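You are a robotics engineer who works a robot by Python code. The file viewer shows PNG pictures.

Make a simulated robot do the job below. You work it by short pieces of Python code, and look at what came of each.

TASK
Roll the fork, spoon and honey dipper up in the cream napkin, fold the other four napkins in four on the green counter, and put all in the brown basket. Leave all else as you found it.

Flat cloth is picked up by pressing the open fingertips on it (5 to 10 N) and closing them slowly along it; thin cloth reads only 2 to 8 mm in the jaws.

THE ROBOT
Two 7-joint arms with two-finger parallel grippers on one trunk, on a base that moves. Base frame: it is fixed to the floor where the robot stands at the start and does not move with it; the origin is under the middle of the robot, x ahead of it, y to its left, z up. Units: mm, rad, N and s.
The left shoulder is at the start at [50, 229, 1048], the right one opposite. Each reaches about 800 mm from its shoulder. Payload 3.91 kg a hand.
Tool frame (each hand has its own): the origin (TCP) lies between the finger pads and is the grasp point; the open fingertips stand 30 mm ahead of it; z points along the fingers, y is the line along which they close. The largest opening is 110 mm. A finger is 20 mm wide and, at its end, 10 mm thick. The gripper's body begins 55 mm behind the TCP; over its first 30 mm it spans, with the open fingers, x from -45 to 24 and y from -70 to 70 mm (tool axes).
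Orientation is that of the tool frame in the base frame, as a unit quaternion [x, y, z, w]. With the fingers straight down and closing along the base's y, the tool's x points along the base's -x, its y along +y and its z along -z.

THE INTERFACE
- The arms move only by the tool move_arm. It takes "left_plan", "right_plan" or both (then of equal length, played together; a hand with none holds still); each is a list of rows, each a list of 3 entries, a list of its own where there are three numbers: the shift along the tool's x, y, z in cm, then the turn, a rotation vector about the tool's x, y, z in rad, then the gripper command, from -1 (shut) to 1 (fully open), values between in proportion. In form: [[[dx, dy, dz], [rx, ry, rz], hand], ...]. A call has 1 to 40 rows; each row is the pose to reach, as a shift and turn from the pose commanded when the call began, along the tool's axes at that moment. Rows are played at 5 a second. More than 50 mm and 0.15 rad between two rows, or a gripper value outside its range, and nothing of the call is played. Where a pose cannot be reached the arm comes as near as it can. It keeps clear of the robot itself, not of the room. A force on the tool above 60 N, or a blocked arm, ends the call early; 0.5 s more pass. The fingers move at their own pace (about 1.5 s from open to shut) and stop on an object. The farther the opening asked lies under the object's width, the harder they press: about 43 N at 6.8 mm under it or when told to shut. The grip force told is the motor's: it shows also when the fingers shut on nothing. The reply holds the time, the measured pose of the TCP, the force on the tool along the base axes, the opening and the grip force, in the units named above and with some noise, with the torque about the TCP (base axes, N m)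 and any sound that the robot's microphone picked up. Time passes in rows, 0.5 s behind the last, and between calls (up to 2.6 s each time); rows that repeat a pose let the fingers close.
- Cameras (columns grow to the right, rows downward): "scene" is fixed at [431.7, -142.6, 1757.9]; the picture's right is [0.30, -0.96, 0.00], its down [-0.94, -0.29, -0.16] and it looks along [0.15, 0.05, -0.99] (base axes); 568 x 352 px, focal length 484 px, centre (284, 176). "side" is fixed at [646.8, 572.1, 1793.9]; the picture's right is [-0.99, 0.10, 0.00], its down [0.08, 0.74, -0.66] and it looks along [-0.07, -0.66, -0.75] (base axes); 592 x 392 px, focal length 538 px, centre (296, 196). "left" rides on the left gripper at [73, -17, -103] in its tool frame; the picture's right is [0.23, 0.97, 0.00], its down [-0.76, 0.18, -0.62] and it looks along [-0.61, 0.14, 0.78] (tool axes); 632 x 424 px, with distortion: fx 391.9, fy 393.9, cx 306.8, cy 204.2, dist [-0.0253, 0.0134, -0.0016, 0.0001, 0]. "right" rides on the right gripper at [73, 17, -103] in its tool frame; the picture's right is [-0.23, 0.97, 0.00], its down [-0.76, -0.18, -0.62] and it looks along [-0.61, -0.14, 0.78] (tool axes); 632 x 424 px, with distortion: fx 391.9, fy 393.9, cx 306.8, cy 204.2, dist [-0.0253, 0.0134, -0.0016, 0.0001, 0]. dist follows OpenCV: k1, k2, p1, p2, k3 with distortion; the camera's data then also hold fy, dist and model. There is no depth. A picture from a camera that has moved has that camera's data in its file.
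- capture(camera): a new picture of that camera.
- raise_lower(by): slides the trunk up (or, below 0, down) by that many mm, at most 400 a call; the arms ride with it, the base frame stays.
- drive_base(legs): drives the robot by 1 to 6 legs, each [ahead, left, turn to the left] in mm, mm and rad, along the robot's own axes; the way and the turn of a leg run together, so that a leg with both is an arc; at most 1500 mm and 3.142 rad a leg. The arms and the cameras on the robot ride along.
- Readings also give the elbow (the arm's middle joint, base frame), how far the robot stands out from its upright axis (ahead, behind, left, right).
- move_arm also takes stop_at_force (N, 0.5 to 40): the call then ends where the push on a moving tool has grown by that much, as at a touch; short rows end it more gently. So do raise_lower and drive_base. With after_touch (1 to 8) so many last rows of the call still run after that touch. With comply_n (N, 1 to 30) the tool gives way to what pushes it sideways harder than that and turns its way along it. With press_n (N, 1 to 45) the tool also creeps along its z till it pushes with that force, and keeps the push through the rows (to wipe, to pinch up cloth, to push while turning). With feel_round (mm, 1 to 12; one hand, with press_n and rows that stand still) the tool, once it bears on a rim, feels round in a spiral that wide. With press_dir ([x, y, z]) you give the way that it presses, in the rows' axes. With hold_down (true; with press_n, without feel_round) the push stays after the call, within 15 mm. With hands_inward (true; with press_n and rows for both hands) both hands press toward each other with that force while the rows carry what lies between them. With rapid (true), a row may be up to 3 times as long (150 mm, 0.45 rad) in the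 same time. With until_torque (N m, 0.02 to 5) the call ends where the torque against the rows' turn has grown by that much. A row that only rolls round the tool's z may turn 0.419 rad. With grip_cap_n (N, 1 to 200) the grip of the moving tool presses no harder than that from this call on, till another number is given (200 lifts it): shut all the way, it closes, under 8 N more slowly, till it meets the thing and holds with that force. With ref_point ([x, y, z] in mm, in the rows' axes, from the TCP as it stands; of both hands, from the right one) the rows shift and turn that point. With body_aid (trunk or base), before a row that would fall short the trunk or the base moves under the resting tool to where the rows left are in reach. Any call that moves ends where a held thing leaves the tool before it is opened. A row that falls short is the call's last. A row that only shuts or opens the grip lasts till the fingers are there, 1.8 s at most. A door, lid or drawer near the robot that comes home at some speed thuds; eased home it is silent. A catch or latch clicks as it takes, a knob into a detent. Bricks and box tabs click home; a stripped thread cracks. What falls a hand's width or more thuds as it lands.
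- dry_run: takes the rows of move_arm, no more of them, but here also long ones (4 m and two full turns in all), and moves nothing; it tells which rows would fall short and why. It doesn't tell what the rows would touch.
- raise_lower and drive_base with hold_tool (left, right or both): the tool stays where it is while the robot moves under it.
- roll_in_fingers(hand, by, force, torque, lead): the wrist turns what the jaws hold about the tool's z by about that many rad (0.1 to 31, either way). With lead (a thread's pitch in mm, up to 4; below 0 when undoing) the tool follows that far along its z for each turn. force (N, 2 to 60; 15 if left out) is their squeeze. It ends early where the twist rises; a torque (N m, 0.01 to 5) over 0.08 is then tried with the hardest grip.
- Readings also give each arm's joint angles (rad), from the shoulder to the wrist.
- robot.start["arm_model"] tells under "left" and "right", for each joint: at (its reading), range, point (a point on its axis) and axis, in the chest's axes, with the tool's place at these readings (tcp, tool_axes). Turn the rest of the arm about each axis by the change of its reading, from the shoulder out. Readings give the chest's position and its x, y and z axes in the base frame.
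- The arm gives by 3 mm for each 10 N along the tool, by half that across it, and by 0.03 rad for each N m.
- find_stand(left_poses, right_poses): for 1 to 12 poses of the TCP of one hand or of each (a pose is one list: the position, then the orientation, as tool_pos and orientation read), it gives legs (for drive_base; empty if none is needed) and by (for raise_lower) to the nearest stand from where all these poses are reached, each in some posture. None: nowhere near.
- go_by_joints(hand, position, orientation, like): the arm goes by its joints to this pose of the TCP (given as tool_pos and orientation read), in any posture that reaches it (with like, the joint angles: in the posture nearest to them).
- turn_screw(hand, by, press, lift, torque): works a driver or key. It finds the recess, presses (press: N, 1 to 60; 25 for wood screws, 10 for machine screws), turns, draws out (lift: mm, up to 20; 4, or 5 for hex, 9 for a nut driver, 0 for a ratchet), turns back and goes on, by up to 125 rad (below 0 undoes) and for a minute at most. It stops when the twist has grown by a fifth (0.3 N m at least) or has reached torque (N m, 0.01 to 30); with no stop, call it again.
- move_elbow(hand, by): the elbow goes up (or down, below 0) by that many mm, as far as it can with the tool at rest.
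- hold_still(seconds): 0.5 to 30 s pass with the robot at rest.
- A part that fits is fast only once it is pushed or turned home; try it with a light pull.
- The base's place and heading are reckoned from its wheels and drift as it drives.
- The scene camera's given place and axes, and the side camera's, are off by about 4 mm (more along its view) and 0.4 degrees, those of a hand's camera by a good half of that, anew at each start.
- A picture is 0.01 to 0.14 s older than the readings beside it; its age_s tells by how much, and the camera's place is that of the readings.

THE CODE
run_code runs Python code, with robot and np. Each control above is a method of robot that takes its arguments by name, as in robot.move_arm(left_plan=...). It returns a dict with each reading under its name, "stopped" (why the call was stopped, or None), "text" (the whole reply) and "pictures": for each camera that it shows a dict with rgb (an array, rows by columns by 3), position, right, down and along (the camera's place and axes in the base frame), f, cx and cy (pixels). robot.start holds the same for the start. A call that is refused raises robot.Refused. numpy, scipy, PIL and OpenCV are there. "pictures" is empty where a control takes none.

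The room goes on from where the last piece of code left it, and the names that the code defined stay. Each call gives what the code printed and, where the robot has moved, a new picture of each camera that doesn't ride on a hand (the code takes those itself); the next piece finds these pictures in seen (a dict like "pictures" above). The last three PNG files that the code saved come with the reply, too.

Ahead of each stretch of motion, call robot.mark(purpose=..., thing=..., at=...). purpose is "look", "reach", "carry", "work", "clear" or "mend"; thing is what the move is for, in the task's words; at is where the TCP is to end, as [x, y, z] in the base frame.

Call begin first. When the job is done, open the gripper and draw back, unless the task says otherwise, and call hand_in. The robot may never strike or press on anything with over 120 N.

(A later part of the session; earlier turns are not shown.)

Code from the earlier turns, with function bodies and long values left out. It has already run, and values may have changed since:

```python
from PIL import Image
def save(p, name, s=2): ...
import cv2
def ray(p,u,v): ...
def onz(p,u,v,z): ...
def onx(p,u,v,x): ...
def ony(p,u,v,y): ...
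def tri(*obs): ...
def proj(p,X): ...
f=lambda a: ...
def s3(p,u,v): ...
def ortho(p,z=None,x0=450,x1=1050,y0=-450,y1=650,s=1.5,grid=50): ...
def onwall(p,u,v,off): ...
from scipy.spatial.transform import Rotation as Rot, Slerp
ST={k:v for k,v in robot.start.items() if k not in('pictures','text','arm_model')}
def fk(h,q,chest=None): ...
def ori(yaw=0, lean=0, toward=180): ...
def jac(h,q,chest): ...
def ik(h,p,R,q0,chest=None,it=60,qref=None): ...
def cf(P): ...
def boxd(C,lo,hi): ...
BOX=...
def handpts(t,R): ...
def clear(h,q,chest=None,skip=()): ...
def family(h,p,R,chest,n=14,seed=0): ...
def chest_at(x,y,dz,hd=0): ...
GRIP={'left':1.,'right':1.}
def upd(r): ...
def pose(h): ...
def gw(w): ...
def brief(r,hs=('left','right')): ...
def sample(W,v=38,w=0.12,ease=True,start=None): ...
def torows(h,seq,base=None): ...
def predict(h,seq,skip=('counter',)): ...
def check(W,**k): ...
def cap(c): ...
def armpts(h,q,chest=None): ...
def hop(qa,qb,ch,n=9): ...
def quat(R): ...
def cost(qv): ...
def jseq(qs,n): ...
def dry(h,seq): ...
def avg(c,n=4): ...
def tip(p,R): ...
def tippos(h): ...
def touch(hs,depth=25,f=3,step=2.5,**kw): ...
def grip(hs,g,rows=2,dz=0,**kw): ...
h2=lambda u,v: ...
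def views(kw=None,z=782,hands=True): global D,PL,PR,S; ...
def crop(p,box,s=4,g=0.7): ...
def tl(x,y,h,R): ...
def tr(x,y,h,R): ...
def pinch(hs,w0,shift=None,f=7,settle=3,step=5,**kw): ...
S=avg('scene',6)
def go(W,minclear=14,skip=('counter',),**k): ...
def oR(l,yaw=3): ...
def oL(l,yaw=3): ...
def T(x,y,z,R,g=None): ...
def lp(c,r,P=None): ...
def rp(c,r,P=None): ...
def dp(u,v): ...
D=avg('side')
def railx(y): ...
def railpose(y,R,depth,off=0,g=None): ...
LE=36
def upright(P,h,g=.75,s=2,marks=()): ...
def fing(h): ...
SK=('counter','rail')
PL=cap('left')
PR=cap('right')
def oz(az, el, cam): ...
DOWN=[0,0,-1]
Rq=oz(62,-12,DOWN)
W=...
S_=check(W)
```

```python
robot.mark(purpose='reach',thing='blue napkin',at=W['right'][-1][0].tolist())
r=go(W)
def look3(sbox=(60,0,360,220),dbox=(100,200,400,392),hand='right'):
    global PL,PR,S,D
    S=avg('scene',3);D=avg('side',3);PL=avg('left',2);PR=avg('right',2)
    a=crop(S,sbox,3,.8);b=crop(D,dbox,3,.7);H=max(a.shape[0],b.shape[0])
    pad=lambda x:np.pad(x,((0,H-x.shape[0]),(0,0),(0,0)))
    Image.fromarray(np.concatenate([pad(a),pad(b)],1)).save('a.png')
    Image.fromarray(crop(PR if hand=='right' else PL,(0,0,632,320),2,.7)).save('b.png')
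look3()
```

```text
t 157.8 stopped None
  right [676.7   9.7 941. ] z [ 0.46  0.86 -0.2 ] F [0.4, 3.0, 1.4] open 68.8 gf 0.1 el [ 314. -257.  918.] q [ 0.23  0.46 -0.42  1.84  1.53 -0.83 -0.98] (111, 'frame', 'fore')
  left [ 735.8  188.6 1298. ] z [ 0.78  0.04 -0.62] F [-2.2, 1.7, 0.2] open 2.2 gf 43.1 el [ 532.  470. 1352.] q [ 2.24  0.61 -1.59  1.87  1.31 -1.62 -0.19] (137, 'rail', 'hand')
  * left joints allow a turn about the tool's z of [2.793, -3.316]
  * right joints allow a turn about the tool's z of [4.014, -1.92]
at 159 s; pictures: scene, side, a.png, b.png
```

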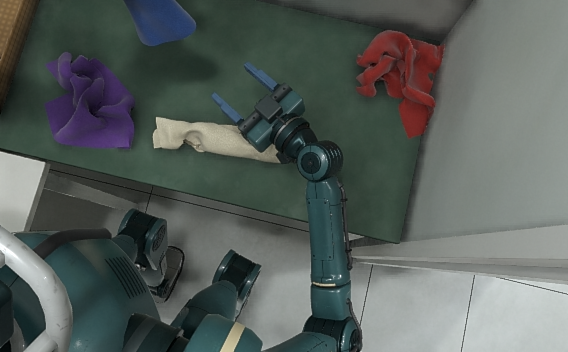

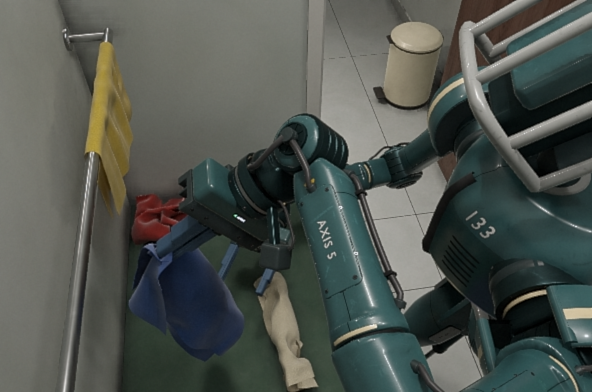

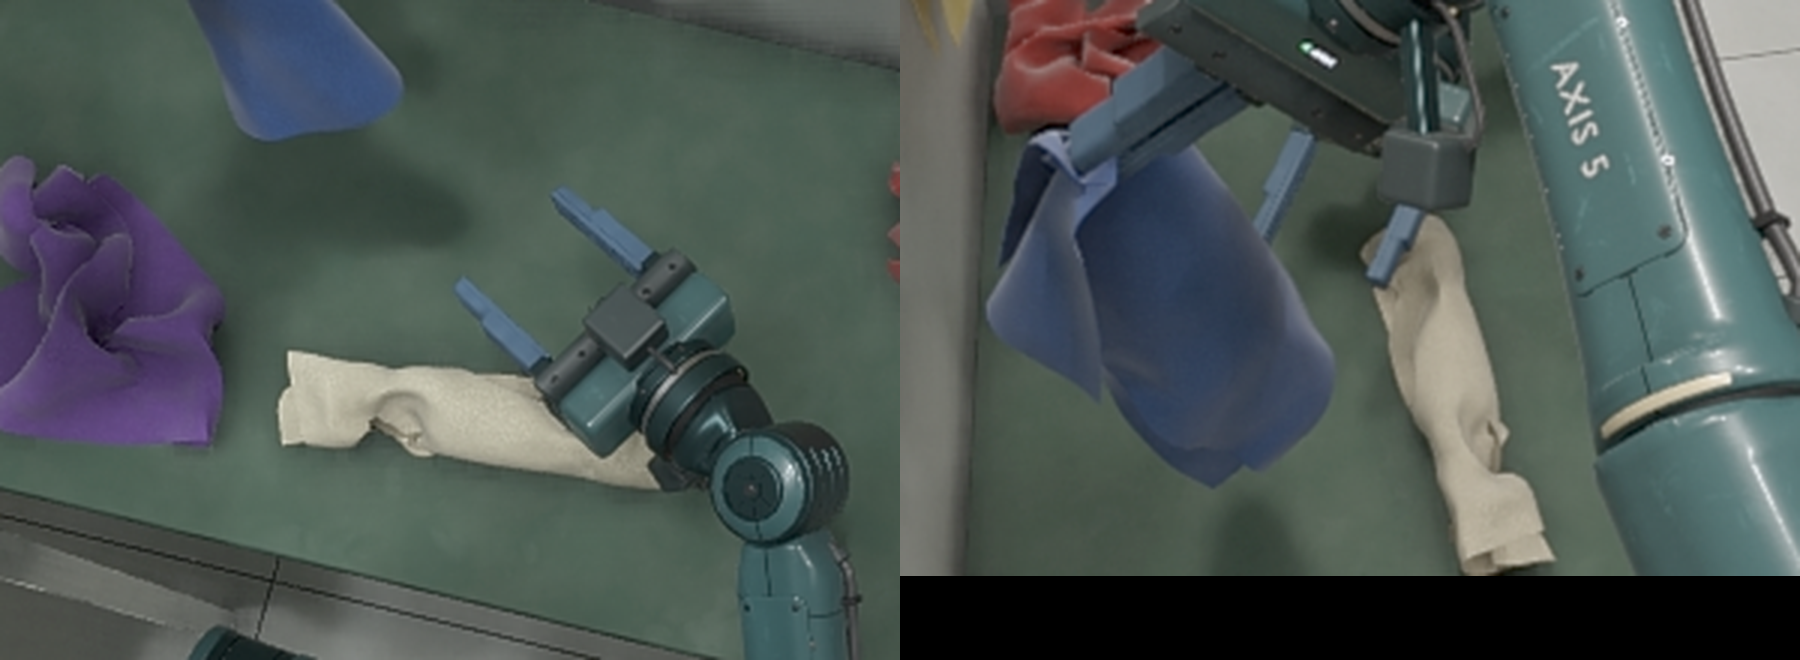

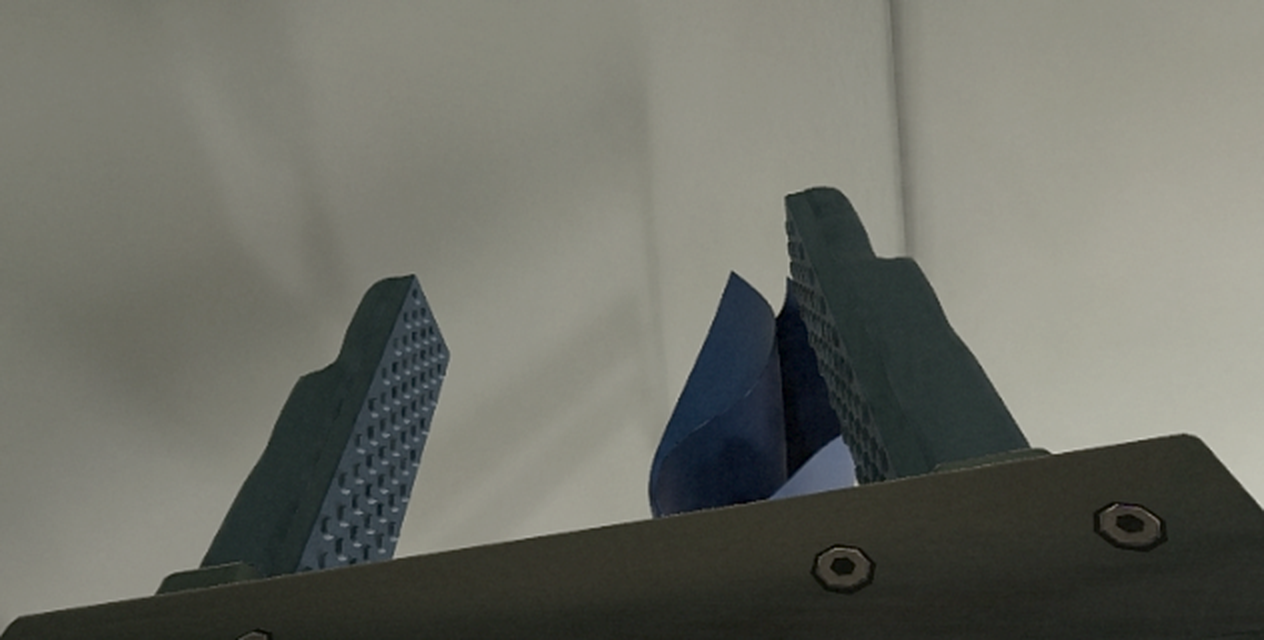

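```python
look3(dbox=(110,230,270,392))
a=crop(D,(150,300,270,392),10,.55);Image.fromarray(a).save('a.png')
def o2(P,u,v,s=2,x0=0,y0=0): return (P,x0+(u+.5)/s-.5,y0+(v+.5)/s-.5)
for d in [(204.3,362.3),(218.3,356.7),(166.7,333.3)]:
    for c in [(733,271),(788,277)]:
        print(d,c,tri((D,d[0]-.3,d[1]-.3),o2(PR,*c)))
Image.fromarray(crop(PL,(0,0,632,320),2,.7)).save('c.png')
```

```text
(204.3, 362.3) (733, 271) (array([748.7, 198.8, 993.8]), [3.6, 3.6])
(204.3, 362.3) (788, 277) (array([ 739. ,  209.7, 1005.7]), [12.8, 12.8])
(218.3, 356.7) (733, 271) (array([733.7, 182.8, 984.5]), [3.3, 3.3])
(218.3, 356.7) (788, 277) (array([725.1, 193.6, 996. ]), [5.3, 5.3])
(166.7, 333.3) (733, 271) (array([ 775.7,  179.3, 1009.9]), [40.5, 40.5])
(166.7, 333.3) (788, 277) (array([ 764.9,  188.5, 1020.3]), [48.8, 48.8])
at 159 s; pictures: b.png, a.png, c.png
```

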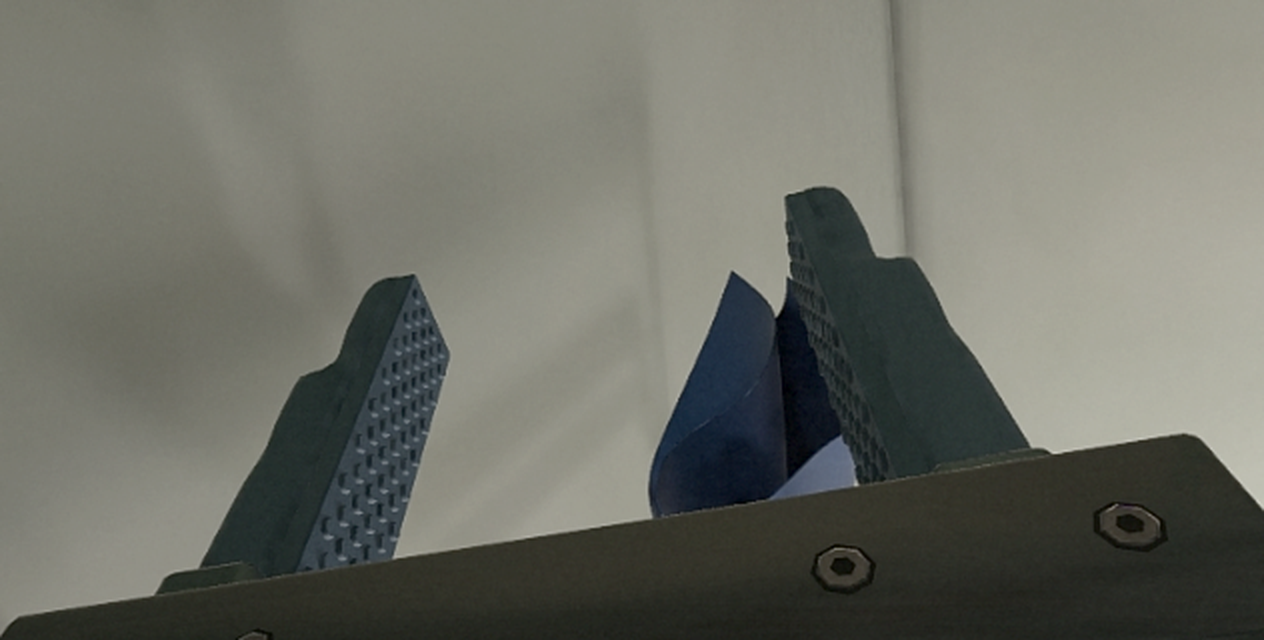

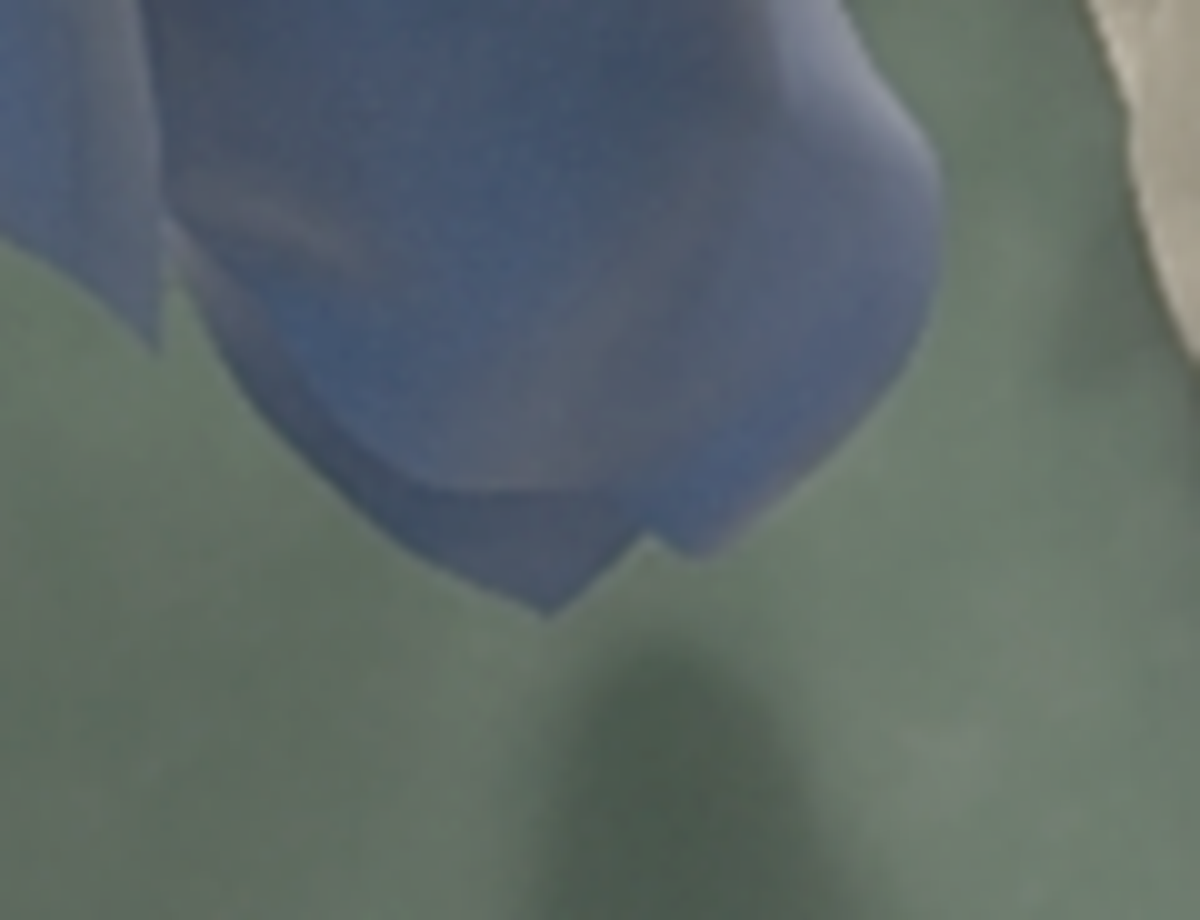

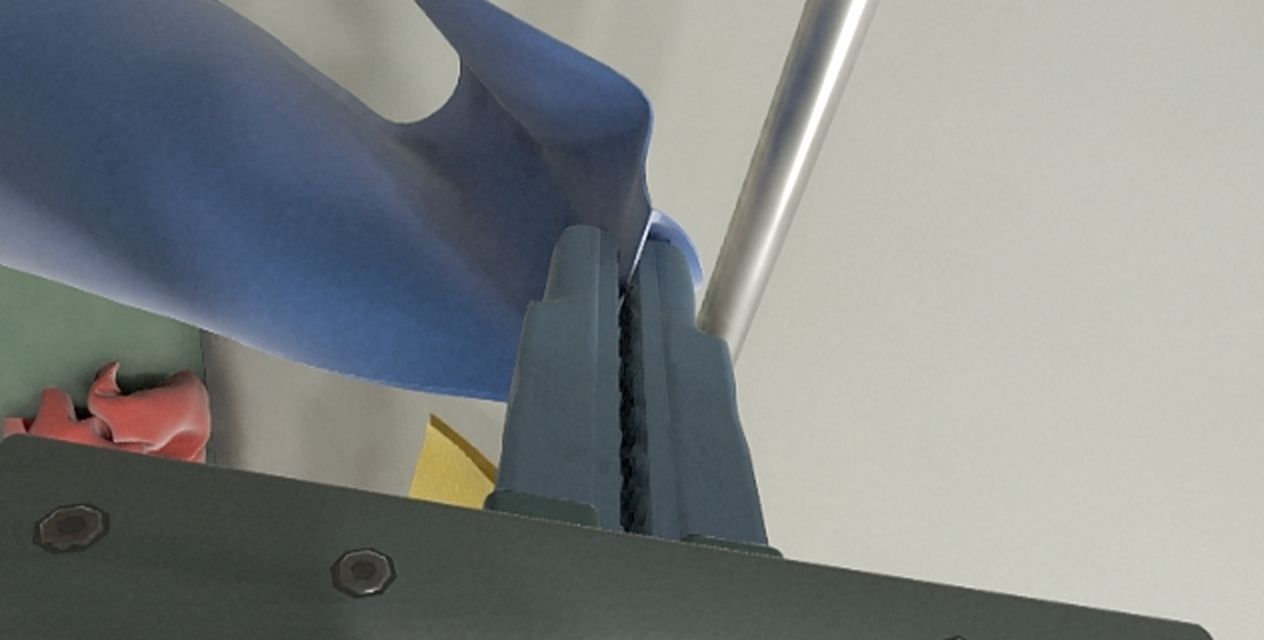

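```python
BOX['roll']=([595,-125,780],[700,160,812])
Rg=oz(70,38,DOWN)
C=np.array([737,196,995+50.])
robot.mark(purpose='reach',thing='blue napkin',at=tip(C+18*Rg[:,2],Rg).tolist())
W={'right':[(tip(C-65*Rg[:,2],Rg),Rg,gw(70))],'left':[T(760,190,1330,oL(52))]}
check(W,v=20);r=go(W,v=20)
look3(dbox=(110,230,270,392))
```

```text
right 9 rows {'clear': (16, 'roll', 'fore', 8), 'ikerr': np.float64(0.0), 'lim': np.float64(0.21), 'q': [0.31, -0.19, -0.25, 1.17, 2.22, -1.2, -1.95], 'el': [367.0, -70.0, 904.0]}
left 9 rows {'clear': (139, 'rail', 'hand', 0), 'ikerr': np.float64(0.1), 'lim': np.float64(0.35), 'q': [2.3, 0.56, -1.55, 1.74, 1.36, -1.66, -0.29], 'el': [525.0, 459.0, 1370.0]}
dry: every row is in reach
t 161.5 stopped None
  right [710.  126.5 986.8] z [0.27 0.74 0.61] F [0.8, 2.8, 0.2] open 68.8 gf 0.0 el [370. -91. 903.] q [ 0.33 -0.12 -0.36  1.18  2.35 -1.14 -2.01] (17, 'roll', 'fore')
  left [ 736.5  188.7 1348.4] z [ 0.79  0.04 -0.61] F [-2.2, 1.6, 0.0] open 2.2 gf 43.4 el [ 526.  459. 1368.] q [ 2.29  0.56 -1.54  1.74  1.36 -1.66 -0.29] (170, 'rail', 'hand')
  * left joints allow a turn about the tool's z of [2.618, -3.316]
  * right joints allow a turn about the tool's z of [5.236, 0.0]
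at 162 s; pictures: scene, side, a.png, b.png
```

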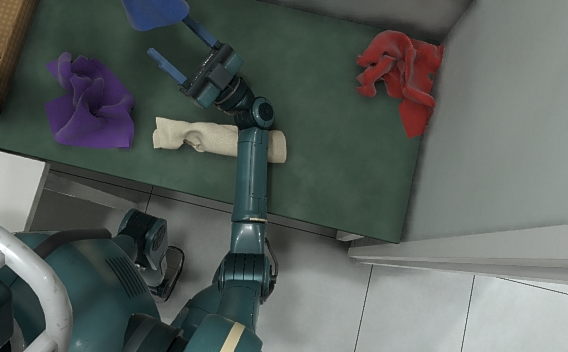

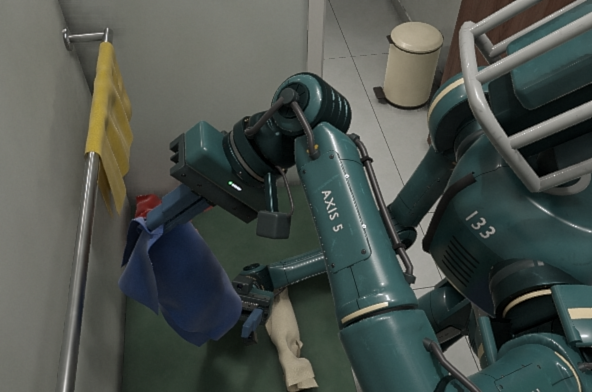

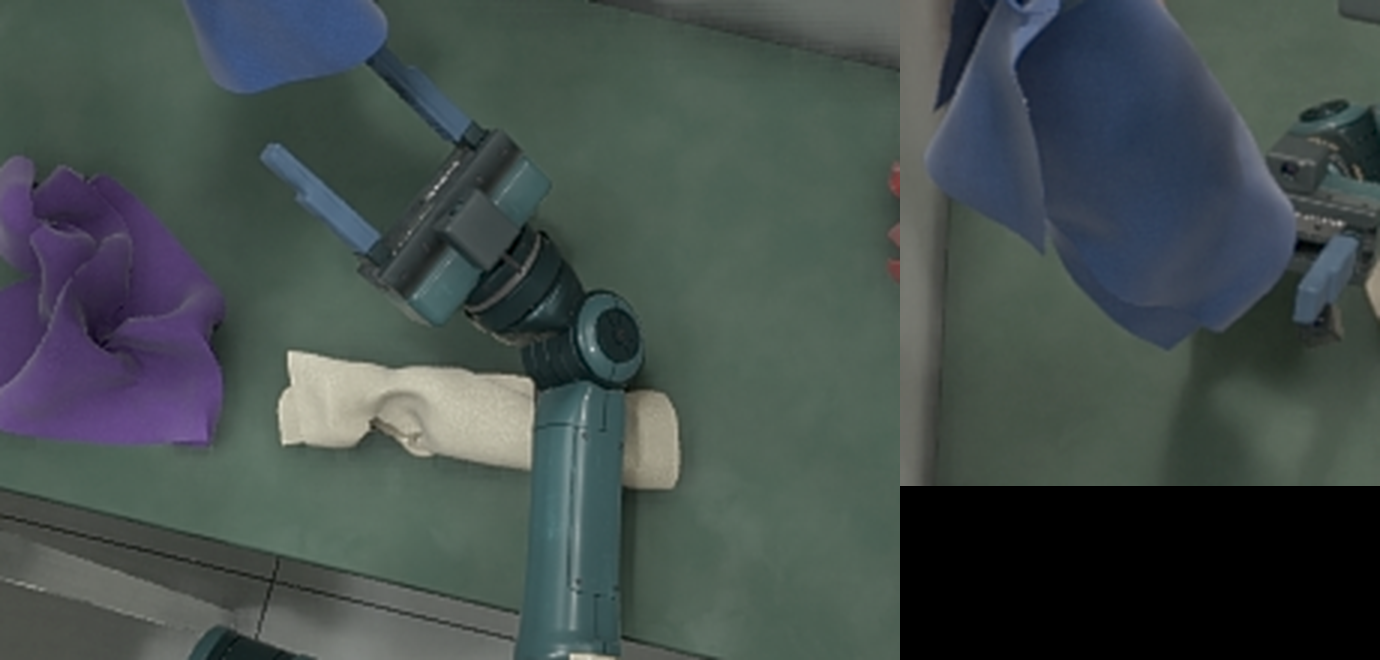

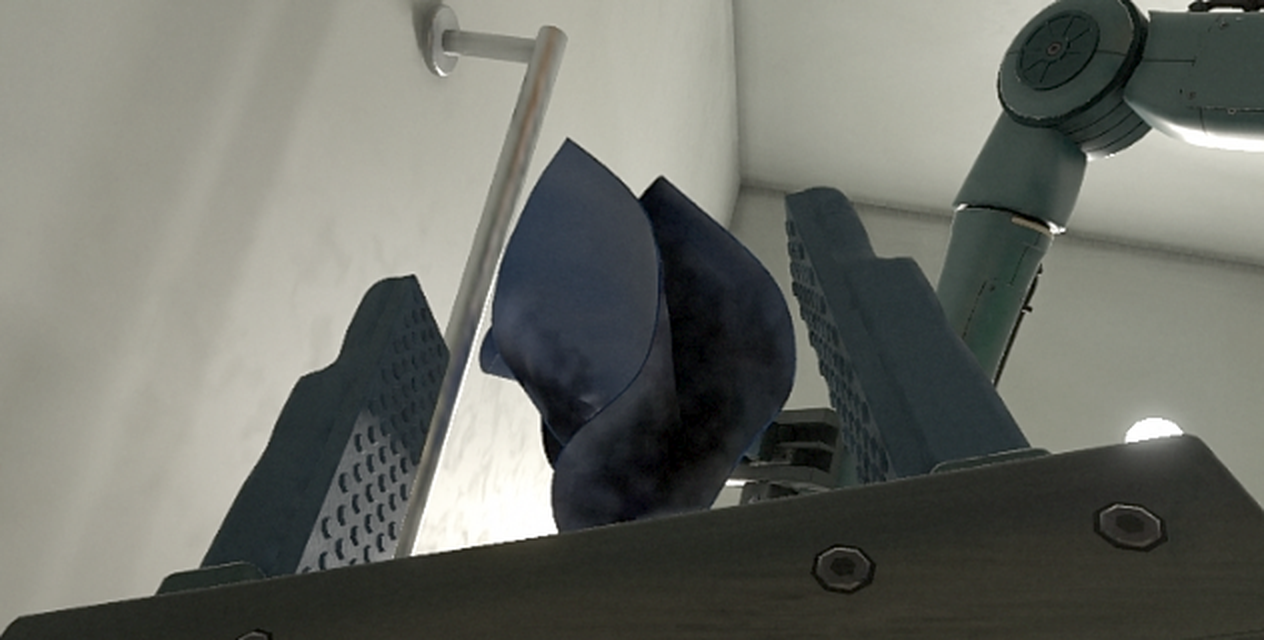

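```python
def curve3(P1,c1,P2,c2,n=60):
    # for each point of c1 find the point on polyline c2 with the smallest ray gap
    c2=np.array(c2,float);t=np.linspace(0,len(c2)-1,n);d2=np.stack([np.interp(t,range(len(c2)),c2[:,i]) for i in(0,1)],1)
    for p in c1:
        res=[tri((P1,*p),(P2,*q)) for q in d2];b=min(res,key=lambda x:x[1][0]);print('   ',b[0].round(),b[1][0])
D=avg('side',6);Image.fromarray(crop(D,(145,285,265,377),10,.55)).save('a.png')
sd=lambda L:[(145+(u+.5)/10-.5,285+(v+.5)/10-.5) for u,v in L]
rr=lambda L:[((u+.5)/2-.5,(v+.5)/2-.5) for u,v in L]
print('B',tri((D,*sd([(545,612)])[0]),(PR,*rr([(568,138)])[0])),'C',tri((D,*sd([(710,552)])[0]),(PR,*rr([(660,177)])[0])))
print('B hem');curve3(PR,rr([(545,172),(520,215),(500,270)]),D,sd([(545,612),(400,540),(250,400),(175,270)]))
print('C right');curve3(PR,rr([(700,208),(745,250),(785,310)]),D,sd([(710,552),(820,470),(910,370),(945,200)]))
```

```text
B (array([ 751.3,  200. , 1050.2]), [3.0, 3.0]) C (array([ 726.2,  197.2, 1059.9]), [2.3, 2.3])
B hem
    [ 757.  195. 1053.] 0.1
    [ 773.  194. 1082.] 0.0
    [ 788.  186. 1111.] 0.0
C right
    [ 718.  206. 1089.] 0.1
    [ 703.  196. 1094.] 0.0
    [ 689.  191. 1127.] 0.0
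at 162 s; pictures: a.png
```

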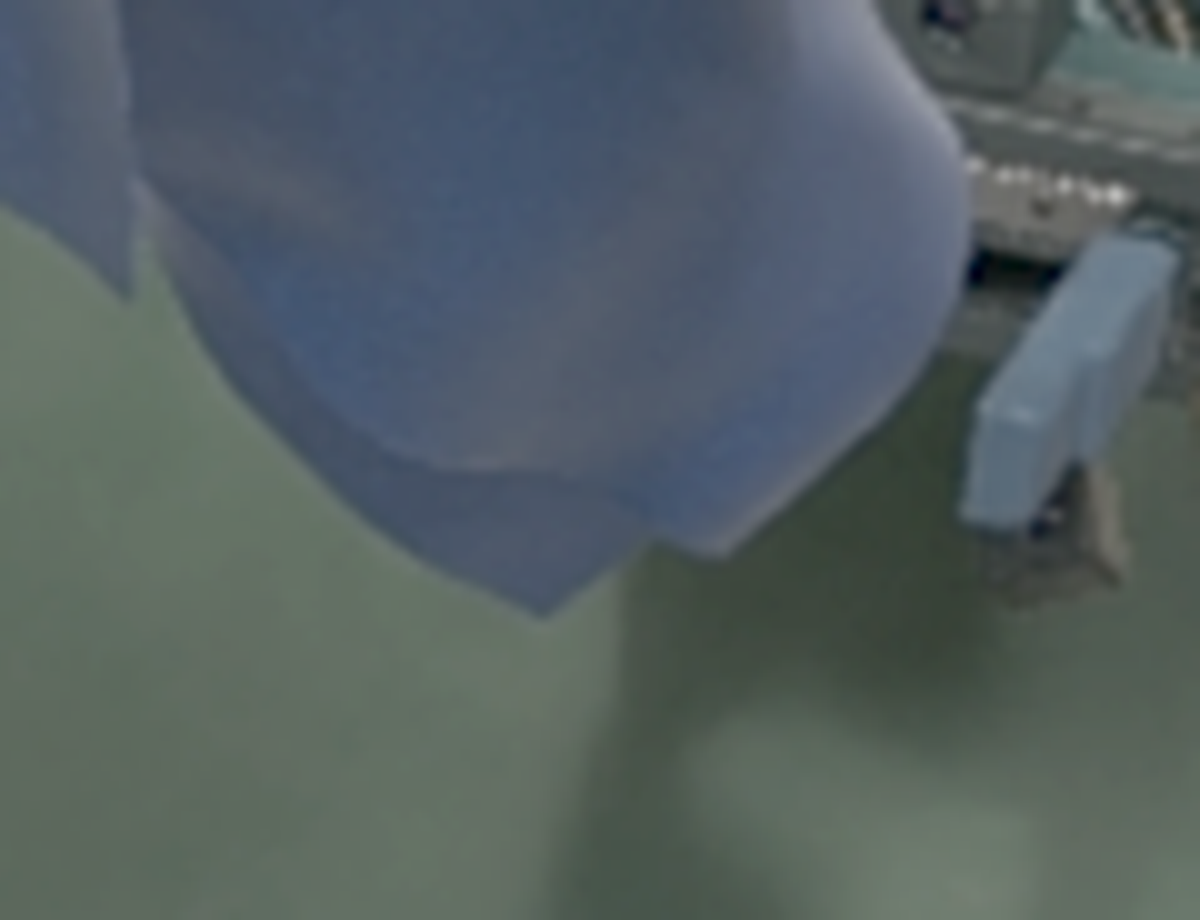

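```python
Rg=oz(40,52,DOWN)
Bc=np.array([750.5,199,1048]);Cc=np.array([725.5,196,1058])
print('C-B in tool',(Rg.T@(Cc-Bc)).round())
tcp=Cc+Rg@np.array([-8,-7,2.])
print('B,C in tool',(Rg.T@(Bc-tcp)).round(),(Rg.T@(Cc-tcp)).round())
W={'right':[(tcp-62*Rg[:,2],Rg,gw(64))]}
check(W,v=20);r=go(W,v=20)
look3(dbox=(110,230,270,392))
def mark_img(P,pts,g=.7):
    a=crop(P,(0,0,632,320),2,g)
    for u,v in proj(P,pts): cv2.circle(a,(int((u+.5)*2),int((v+.5)*2)),4,(255,0,0),-1)
    return a
Image.fromarray(mark_img(PR,[Bc,Cc])).save('b.png')
```

```text
C-B in tool [-23.  14.  -5.]
B,C in tool [31. -7.  3.] [ 8.  7. -2.]
right 7 rows {'clear': (12, 'roll', 'fore', 4), 'ikerr': np.float64(0.1), 'lim': np.float64(0.02), 'q': [0.15, -0.38, -0.33, 1.21, 2.55, -1.04, -2.68], 'el': [325.0, -6.0, 908.0]}
dry: right hand would fall short: row 4, 5, 6, 7 (row 4: the arm would meet the robot's body; short by 8.0 mm and 0.087 rad; another posture of the arm reaches the last pose; with body_aid the robot looks for a place from which the rows are in reach)
Traceback (most recent call last):
  File "code72", line 8, in <module>
    check(W,v=20);r=go(W,v=20)
                    ~~^^^^^^^^
  File "code57", line 7, in go
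    if pr['clear'][0]<min(minclear,c0-1): raise RuntimeError('clearance %s %s'%(h,pr))
                                          ^^^^^^^^^^^^^^^^^^^^^^^^^^^^^^^^^^^^^^^^^^^^
RuntimeError: clearance right {'clear': (12, 'roll', 'fore', 4), 'ikerr': np.float64(0.1), 'lim': np.float64(0.02), 'q': [0.15, -0.38, -0.33, 1.21, 2.55, -1.04, -2.68], 'el': [325.0, -6.0, 908.0]}
at 162 s; pictures: scene, side
```

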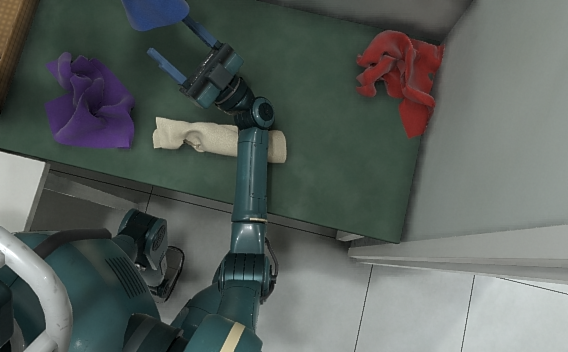

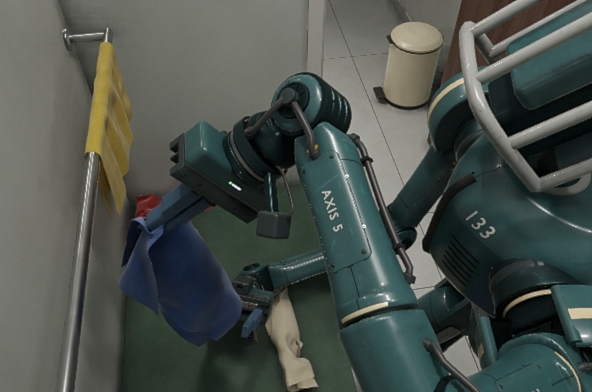

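```python
piv=tippos('left');Rz=Rot.from_euler('z',38,degrees=True).as_matrix();new=np.array([765,172,1345.])
Bc=new+Rz@(Bc-piv);Cc=new+Rz@(Cc-piv)
Rg=oz(70,46,DOWN)
print('C-B in tool',(Rg.T@(Cc-Bc)).round(),Bc.round(),Cc.round())
tcp=Cc+Rg@np.array([-8,-7,2.])
W={'right':[(tcp-92*Rg[:,2],Rg,gw(64))],'left':[T(*new,oL(52,41))]}
check(W,v=12,w=0.06)
check({'right':[(tcp-92*Rg[:,2],Rg,gw(64)),(tcp,Rg)]})
```

```text
C-B in tool [-23.  11.  -9.] [ 752.  173. 1063.] [ 734.  155. 1073.]
right 13 rows {'clear': (17, 'roll', 'fore', 0), 'ikerr': np.float64(0.0), 'lim': np.float64(0.28), 'q': [0.36, -0.12, -0.29, 1.16, 2.45, -1.23, -2.0], 'el': [378.0, -92.0, 906.0]}
left 13 rows {'clear': (142, 'rail', 'hand', 12), 'ikerr': np.float64(0.1), 'lim': np.float64(0.02), 'q': [2.37, 0.13, -1.76, 1.23, 1.42, -1.99, 0.07], 'el': [524.0, 329.0, 1408.0]}
dry: every row is in reach
right 6 rows {'clear': (18, 'roll', 'fore', 0), 'ikerr': np.float64(0.0), 'lim': np.float64(0.17), 'q': [0.45, -0.23, -0.35, 1.19, 2.4, -1.05, -1.97], 'el': [406.0, -60.0, 926.0]}
dry: every row is in reach
at 162 s; pictures: scene, side
```

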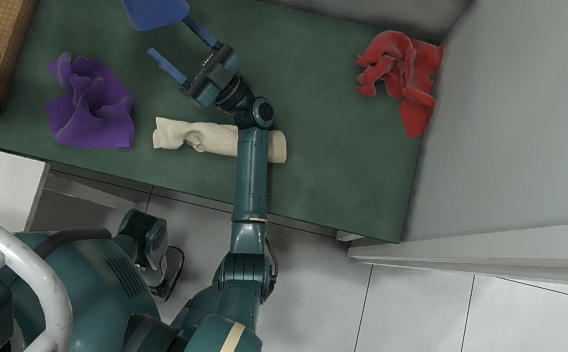

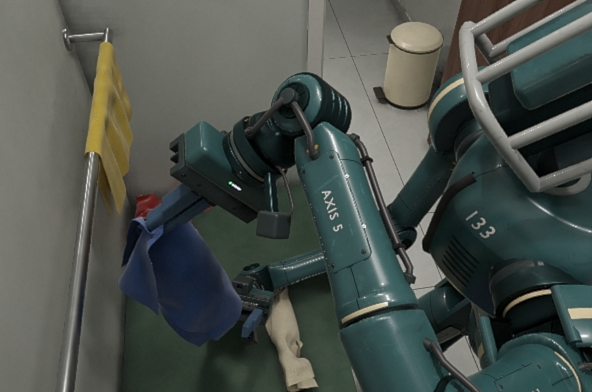

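```python
robot.mark(purpose='reach',thing='blue napkin',at=tcp.tolist())
r=go(W,v=12,w=0.06)
```

```text
t 164.7 stopped None
  right [ 717.6   87.5 1013.2] z [0.24 0.65 0.72] F [0.8, 2.8, -0.2] open 64.8 gf 0.1 el [378. -91. 907.] q [ 0.36 -0.12 -0.28  1.16  2.44 -1.23 -1.99] (23, 'roll', 'fore')
  left [ 746.5  156.1 1363.8] z [ 0.59  0.52 -0.61] F [-1.7, 1.1, -0.3] open 2.2 gf 43.2 el [ 495.  320. 1433.] q [ 2.51  0.08 -1.97  1.23  1.62 -1.85  0.08] (143, 'rail', 'hand')
  * left joints allow a turn about the tool's z of [2.967, -2.967]
  * right joints allow a turn about the tool's z of [5.061, -0.175]
at 165 s; pictures: scene, side
```

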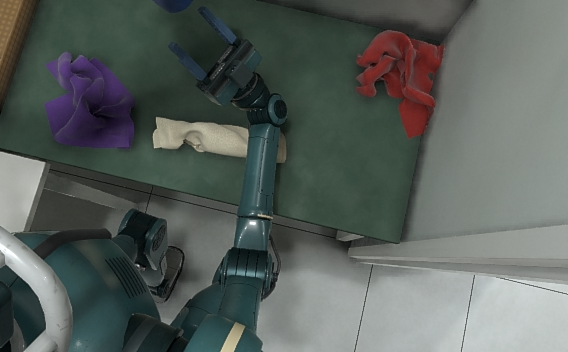

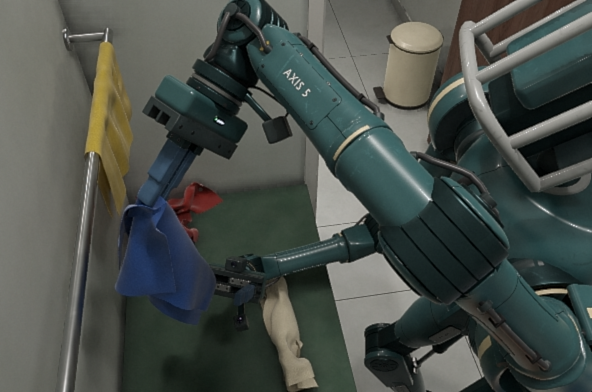

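```python
look3(dbox=(110,200,270,392))
def mark_img(P,pts,g=.7):
    a=crop(P,(0,0,632,320),2,g)
    for u,v in proj(P,pts): cv2.circle(a,(int((u+.5)*2),int((v+.5)*2)),4,(255,0,0),-1)
    return a
Image.fromarray(mark_img(PR,[Bc,Cc])).save('b.png')
print(proj(D,[Bc,Cc]))
Image.fromarray(crop(D,(135,255,255,355),10,.55)).save('c.png')
```

```text
[[198.18388788 327.2241209 ]
 [209.44230837 312.19237281]]
at 165 s; pictures: a.png, b.png, c.png
```

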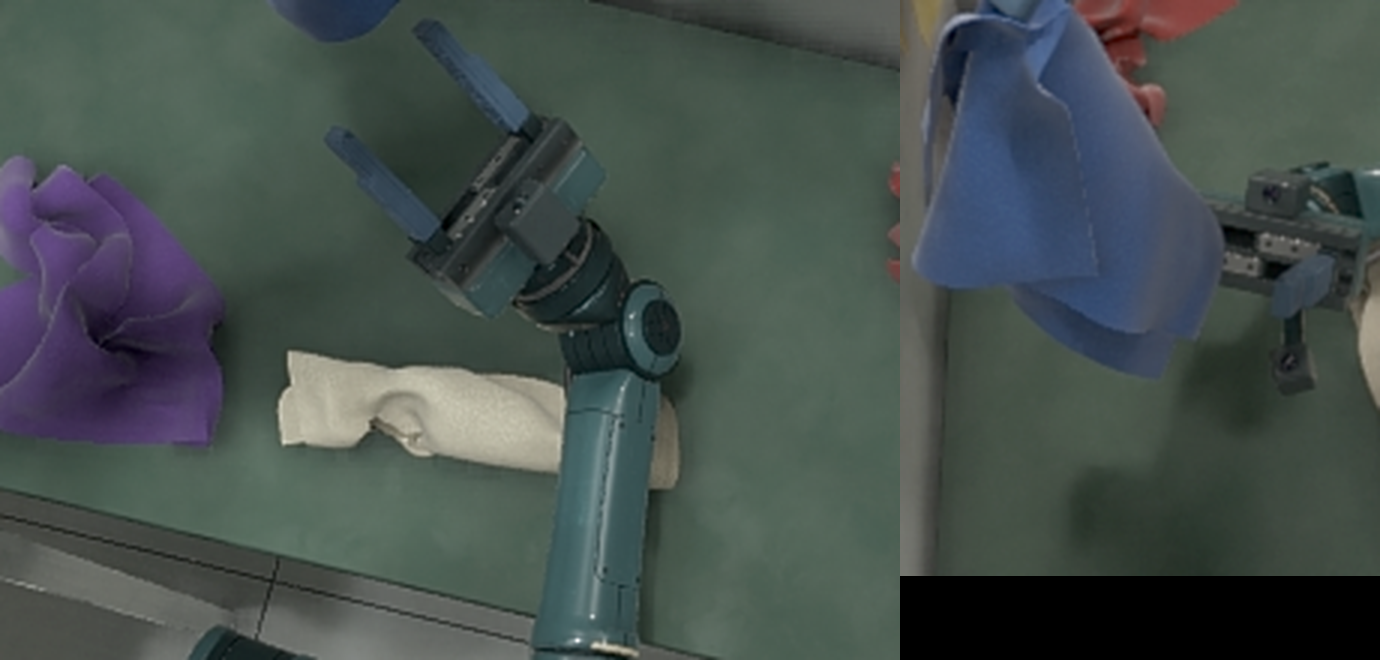

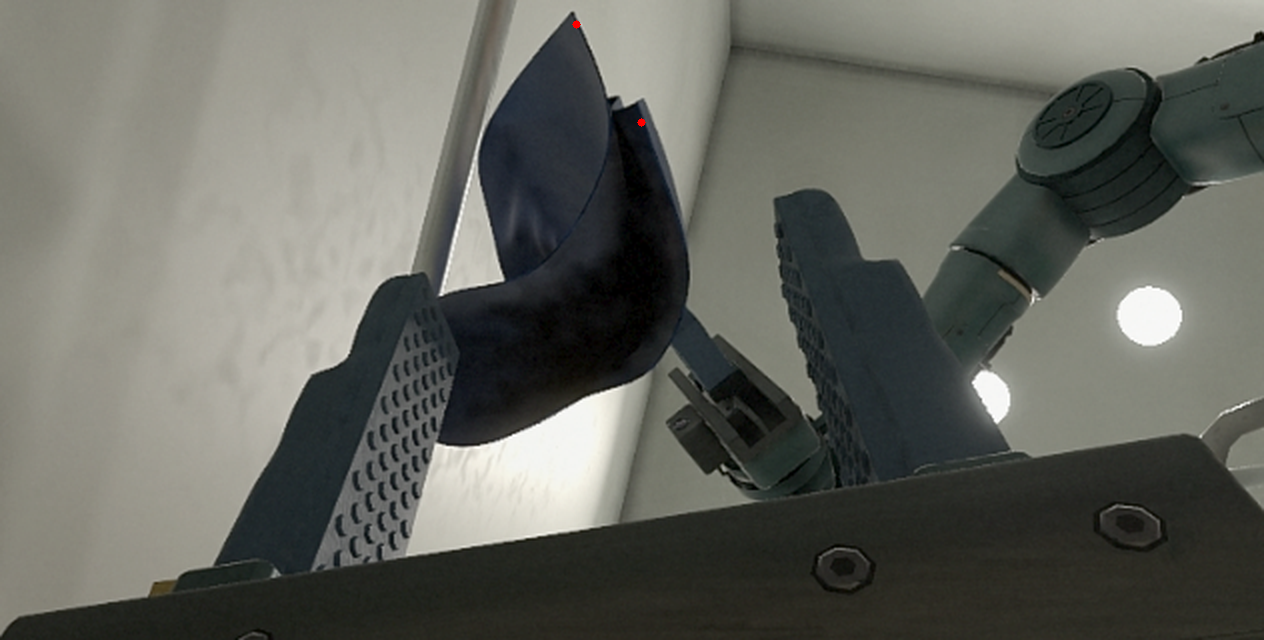

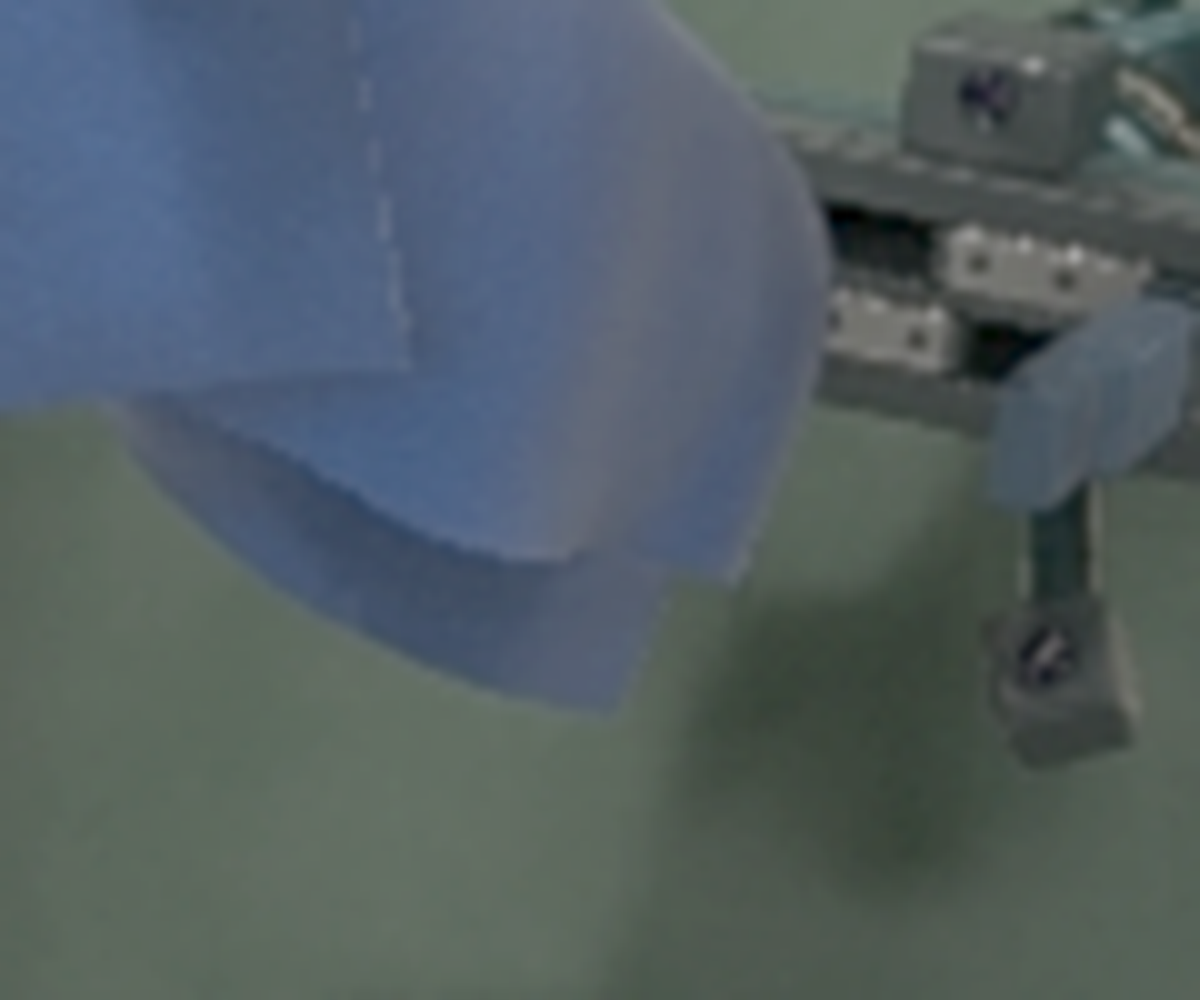

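```python
Bc,e1=tri(o2(PR,573,11),o2(D,617,712,10,135,255));Cc,e2=tri(o2(PR,642,99),o2(D,735,587,10,135,255));print(Bc,e1,Cc,e2)
tcp=Cc+Rg@np.array([-7,-6,3.]);print((Rg.T@(Bc-tcp)).round(),(Rg.T@(Cc-tcp)).round())
r=go({'right':[(tcp,Rg)]},v=16)
look3(dbox=(110,200,270,392))
```

```text
[ 753.9  175.2 1066.1] [2.6, 2.6] [ 735.5  162.7 1079.7] [1.6, 1.6]
[29. -7. -0.] [ 7.  6. -3.]
t 167.4 stopped None
  right [ 739.7  158.9 1087.2] z [0.24 0.65 0.72] F [0.7, 2.8, -0.2] open 64.8 gf 0.0 el [409. -58. 929.] q [ 0.47 -0.24 -0.37  1.19  2.41 -1.02 -1.98] (89, 'roll', 'fore')
  * right joints allow a turn about the tool's z of [5.236, 0.0]
at 167 s; pictures: scene, side, a.png, b.png
```

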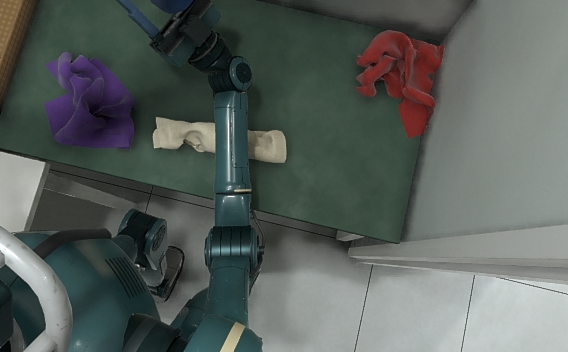

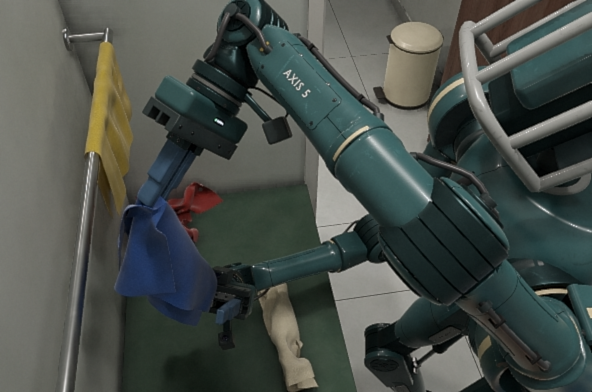

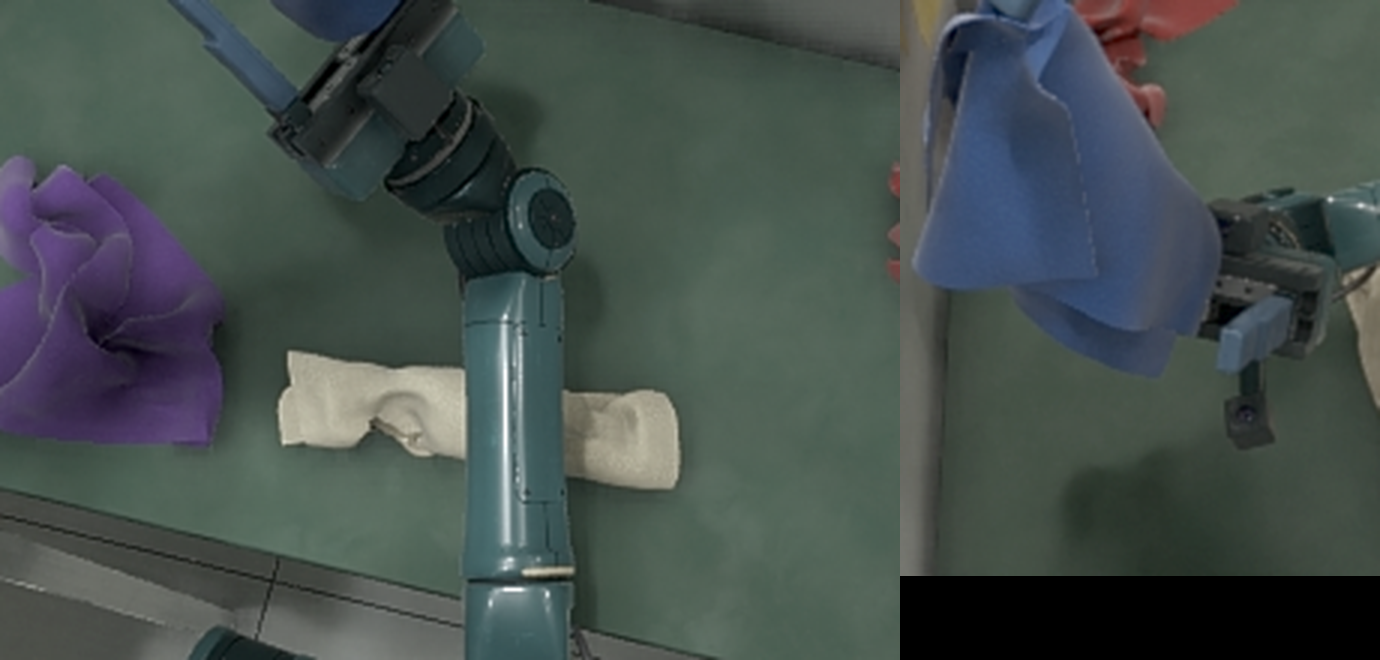

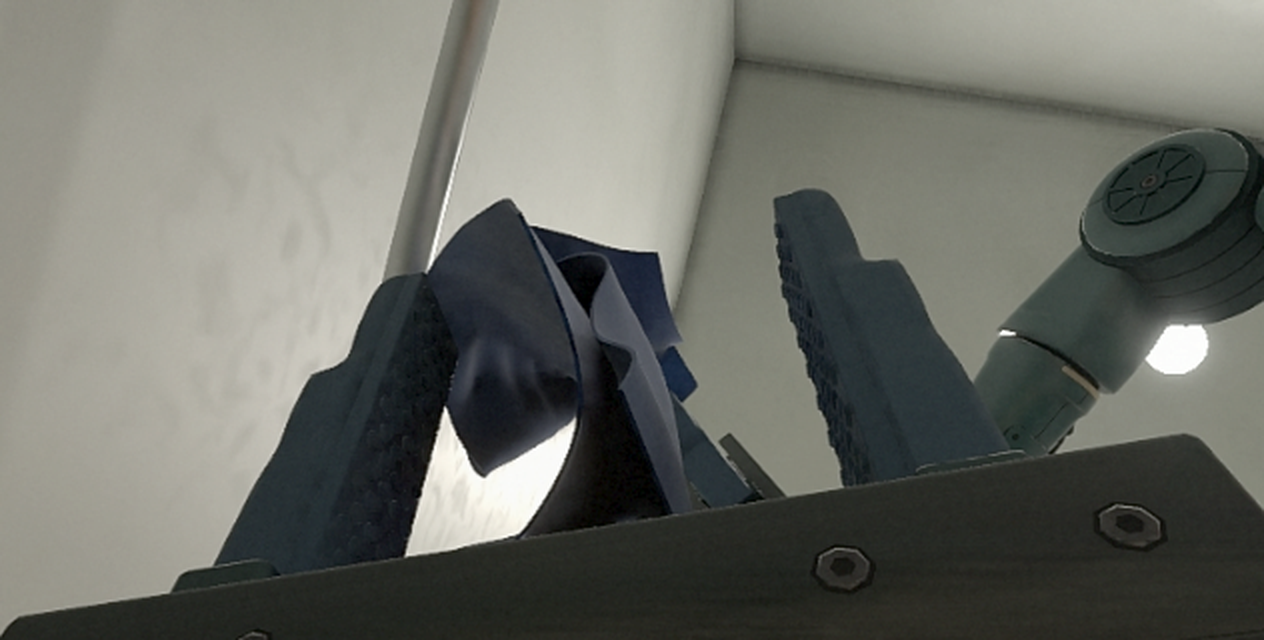

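```python
def intool(h,X): p,R=pose(h);return (R.T@(np.array(X)-p)).round()
Bn,e1=tri(o2(PR,520,210),o2(D,617,712,10,135,255));Cn,e2=tri(o2(PR,620,388),o2(D,745,580,10,135,255));print(intool('right',Bn),e1,intool('right',Cn),e2)
if intool('right',Cn)[0]>2:
    robot.mark(purpose='work',thing='blue napkin',at=pose('right')[0].tolist())
    r=grip('right',-1,rows=3)
    look3(dbox=(110,200,270,392))
```

```text
[27. -8.  2.] [1.8, 1.8] [  8.   2. -17.] [0.6, 0.6]
t 172.4 stopped None
  right [ 740.1  159.  1086.7] z [0.23 0.65 0.72] F [0.8, 2.7, -0.3] open 2.5 gf 9.1 el [410. -57. 930.] q [ 0.47 -0.24 -0.37  1.18  2.41 -1.03 -1.99] (89, 'roll', 'fore')
  * left_mean force [-1.57, 1.03, -0.17]
  * right_mean force [0.76, 2.75, -0.26]
  * right joints allow a turn about the tool's z of [5.236, 0.0]
at 172 s; pictures: scene, side, a.png, b.png
```

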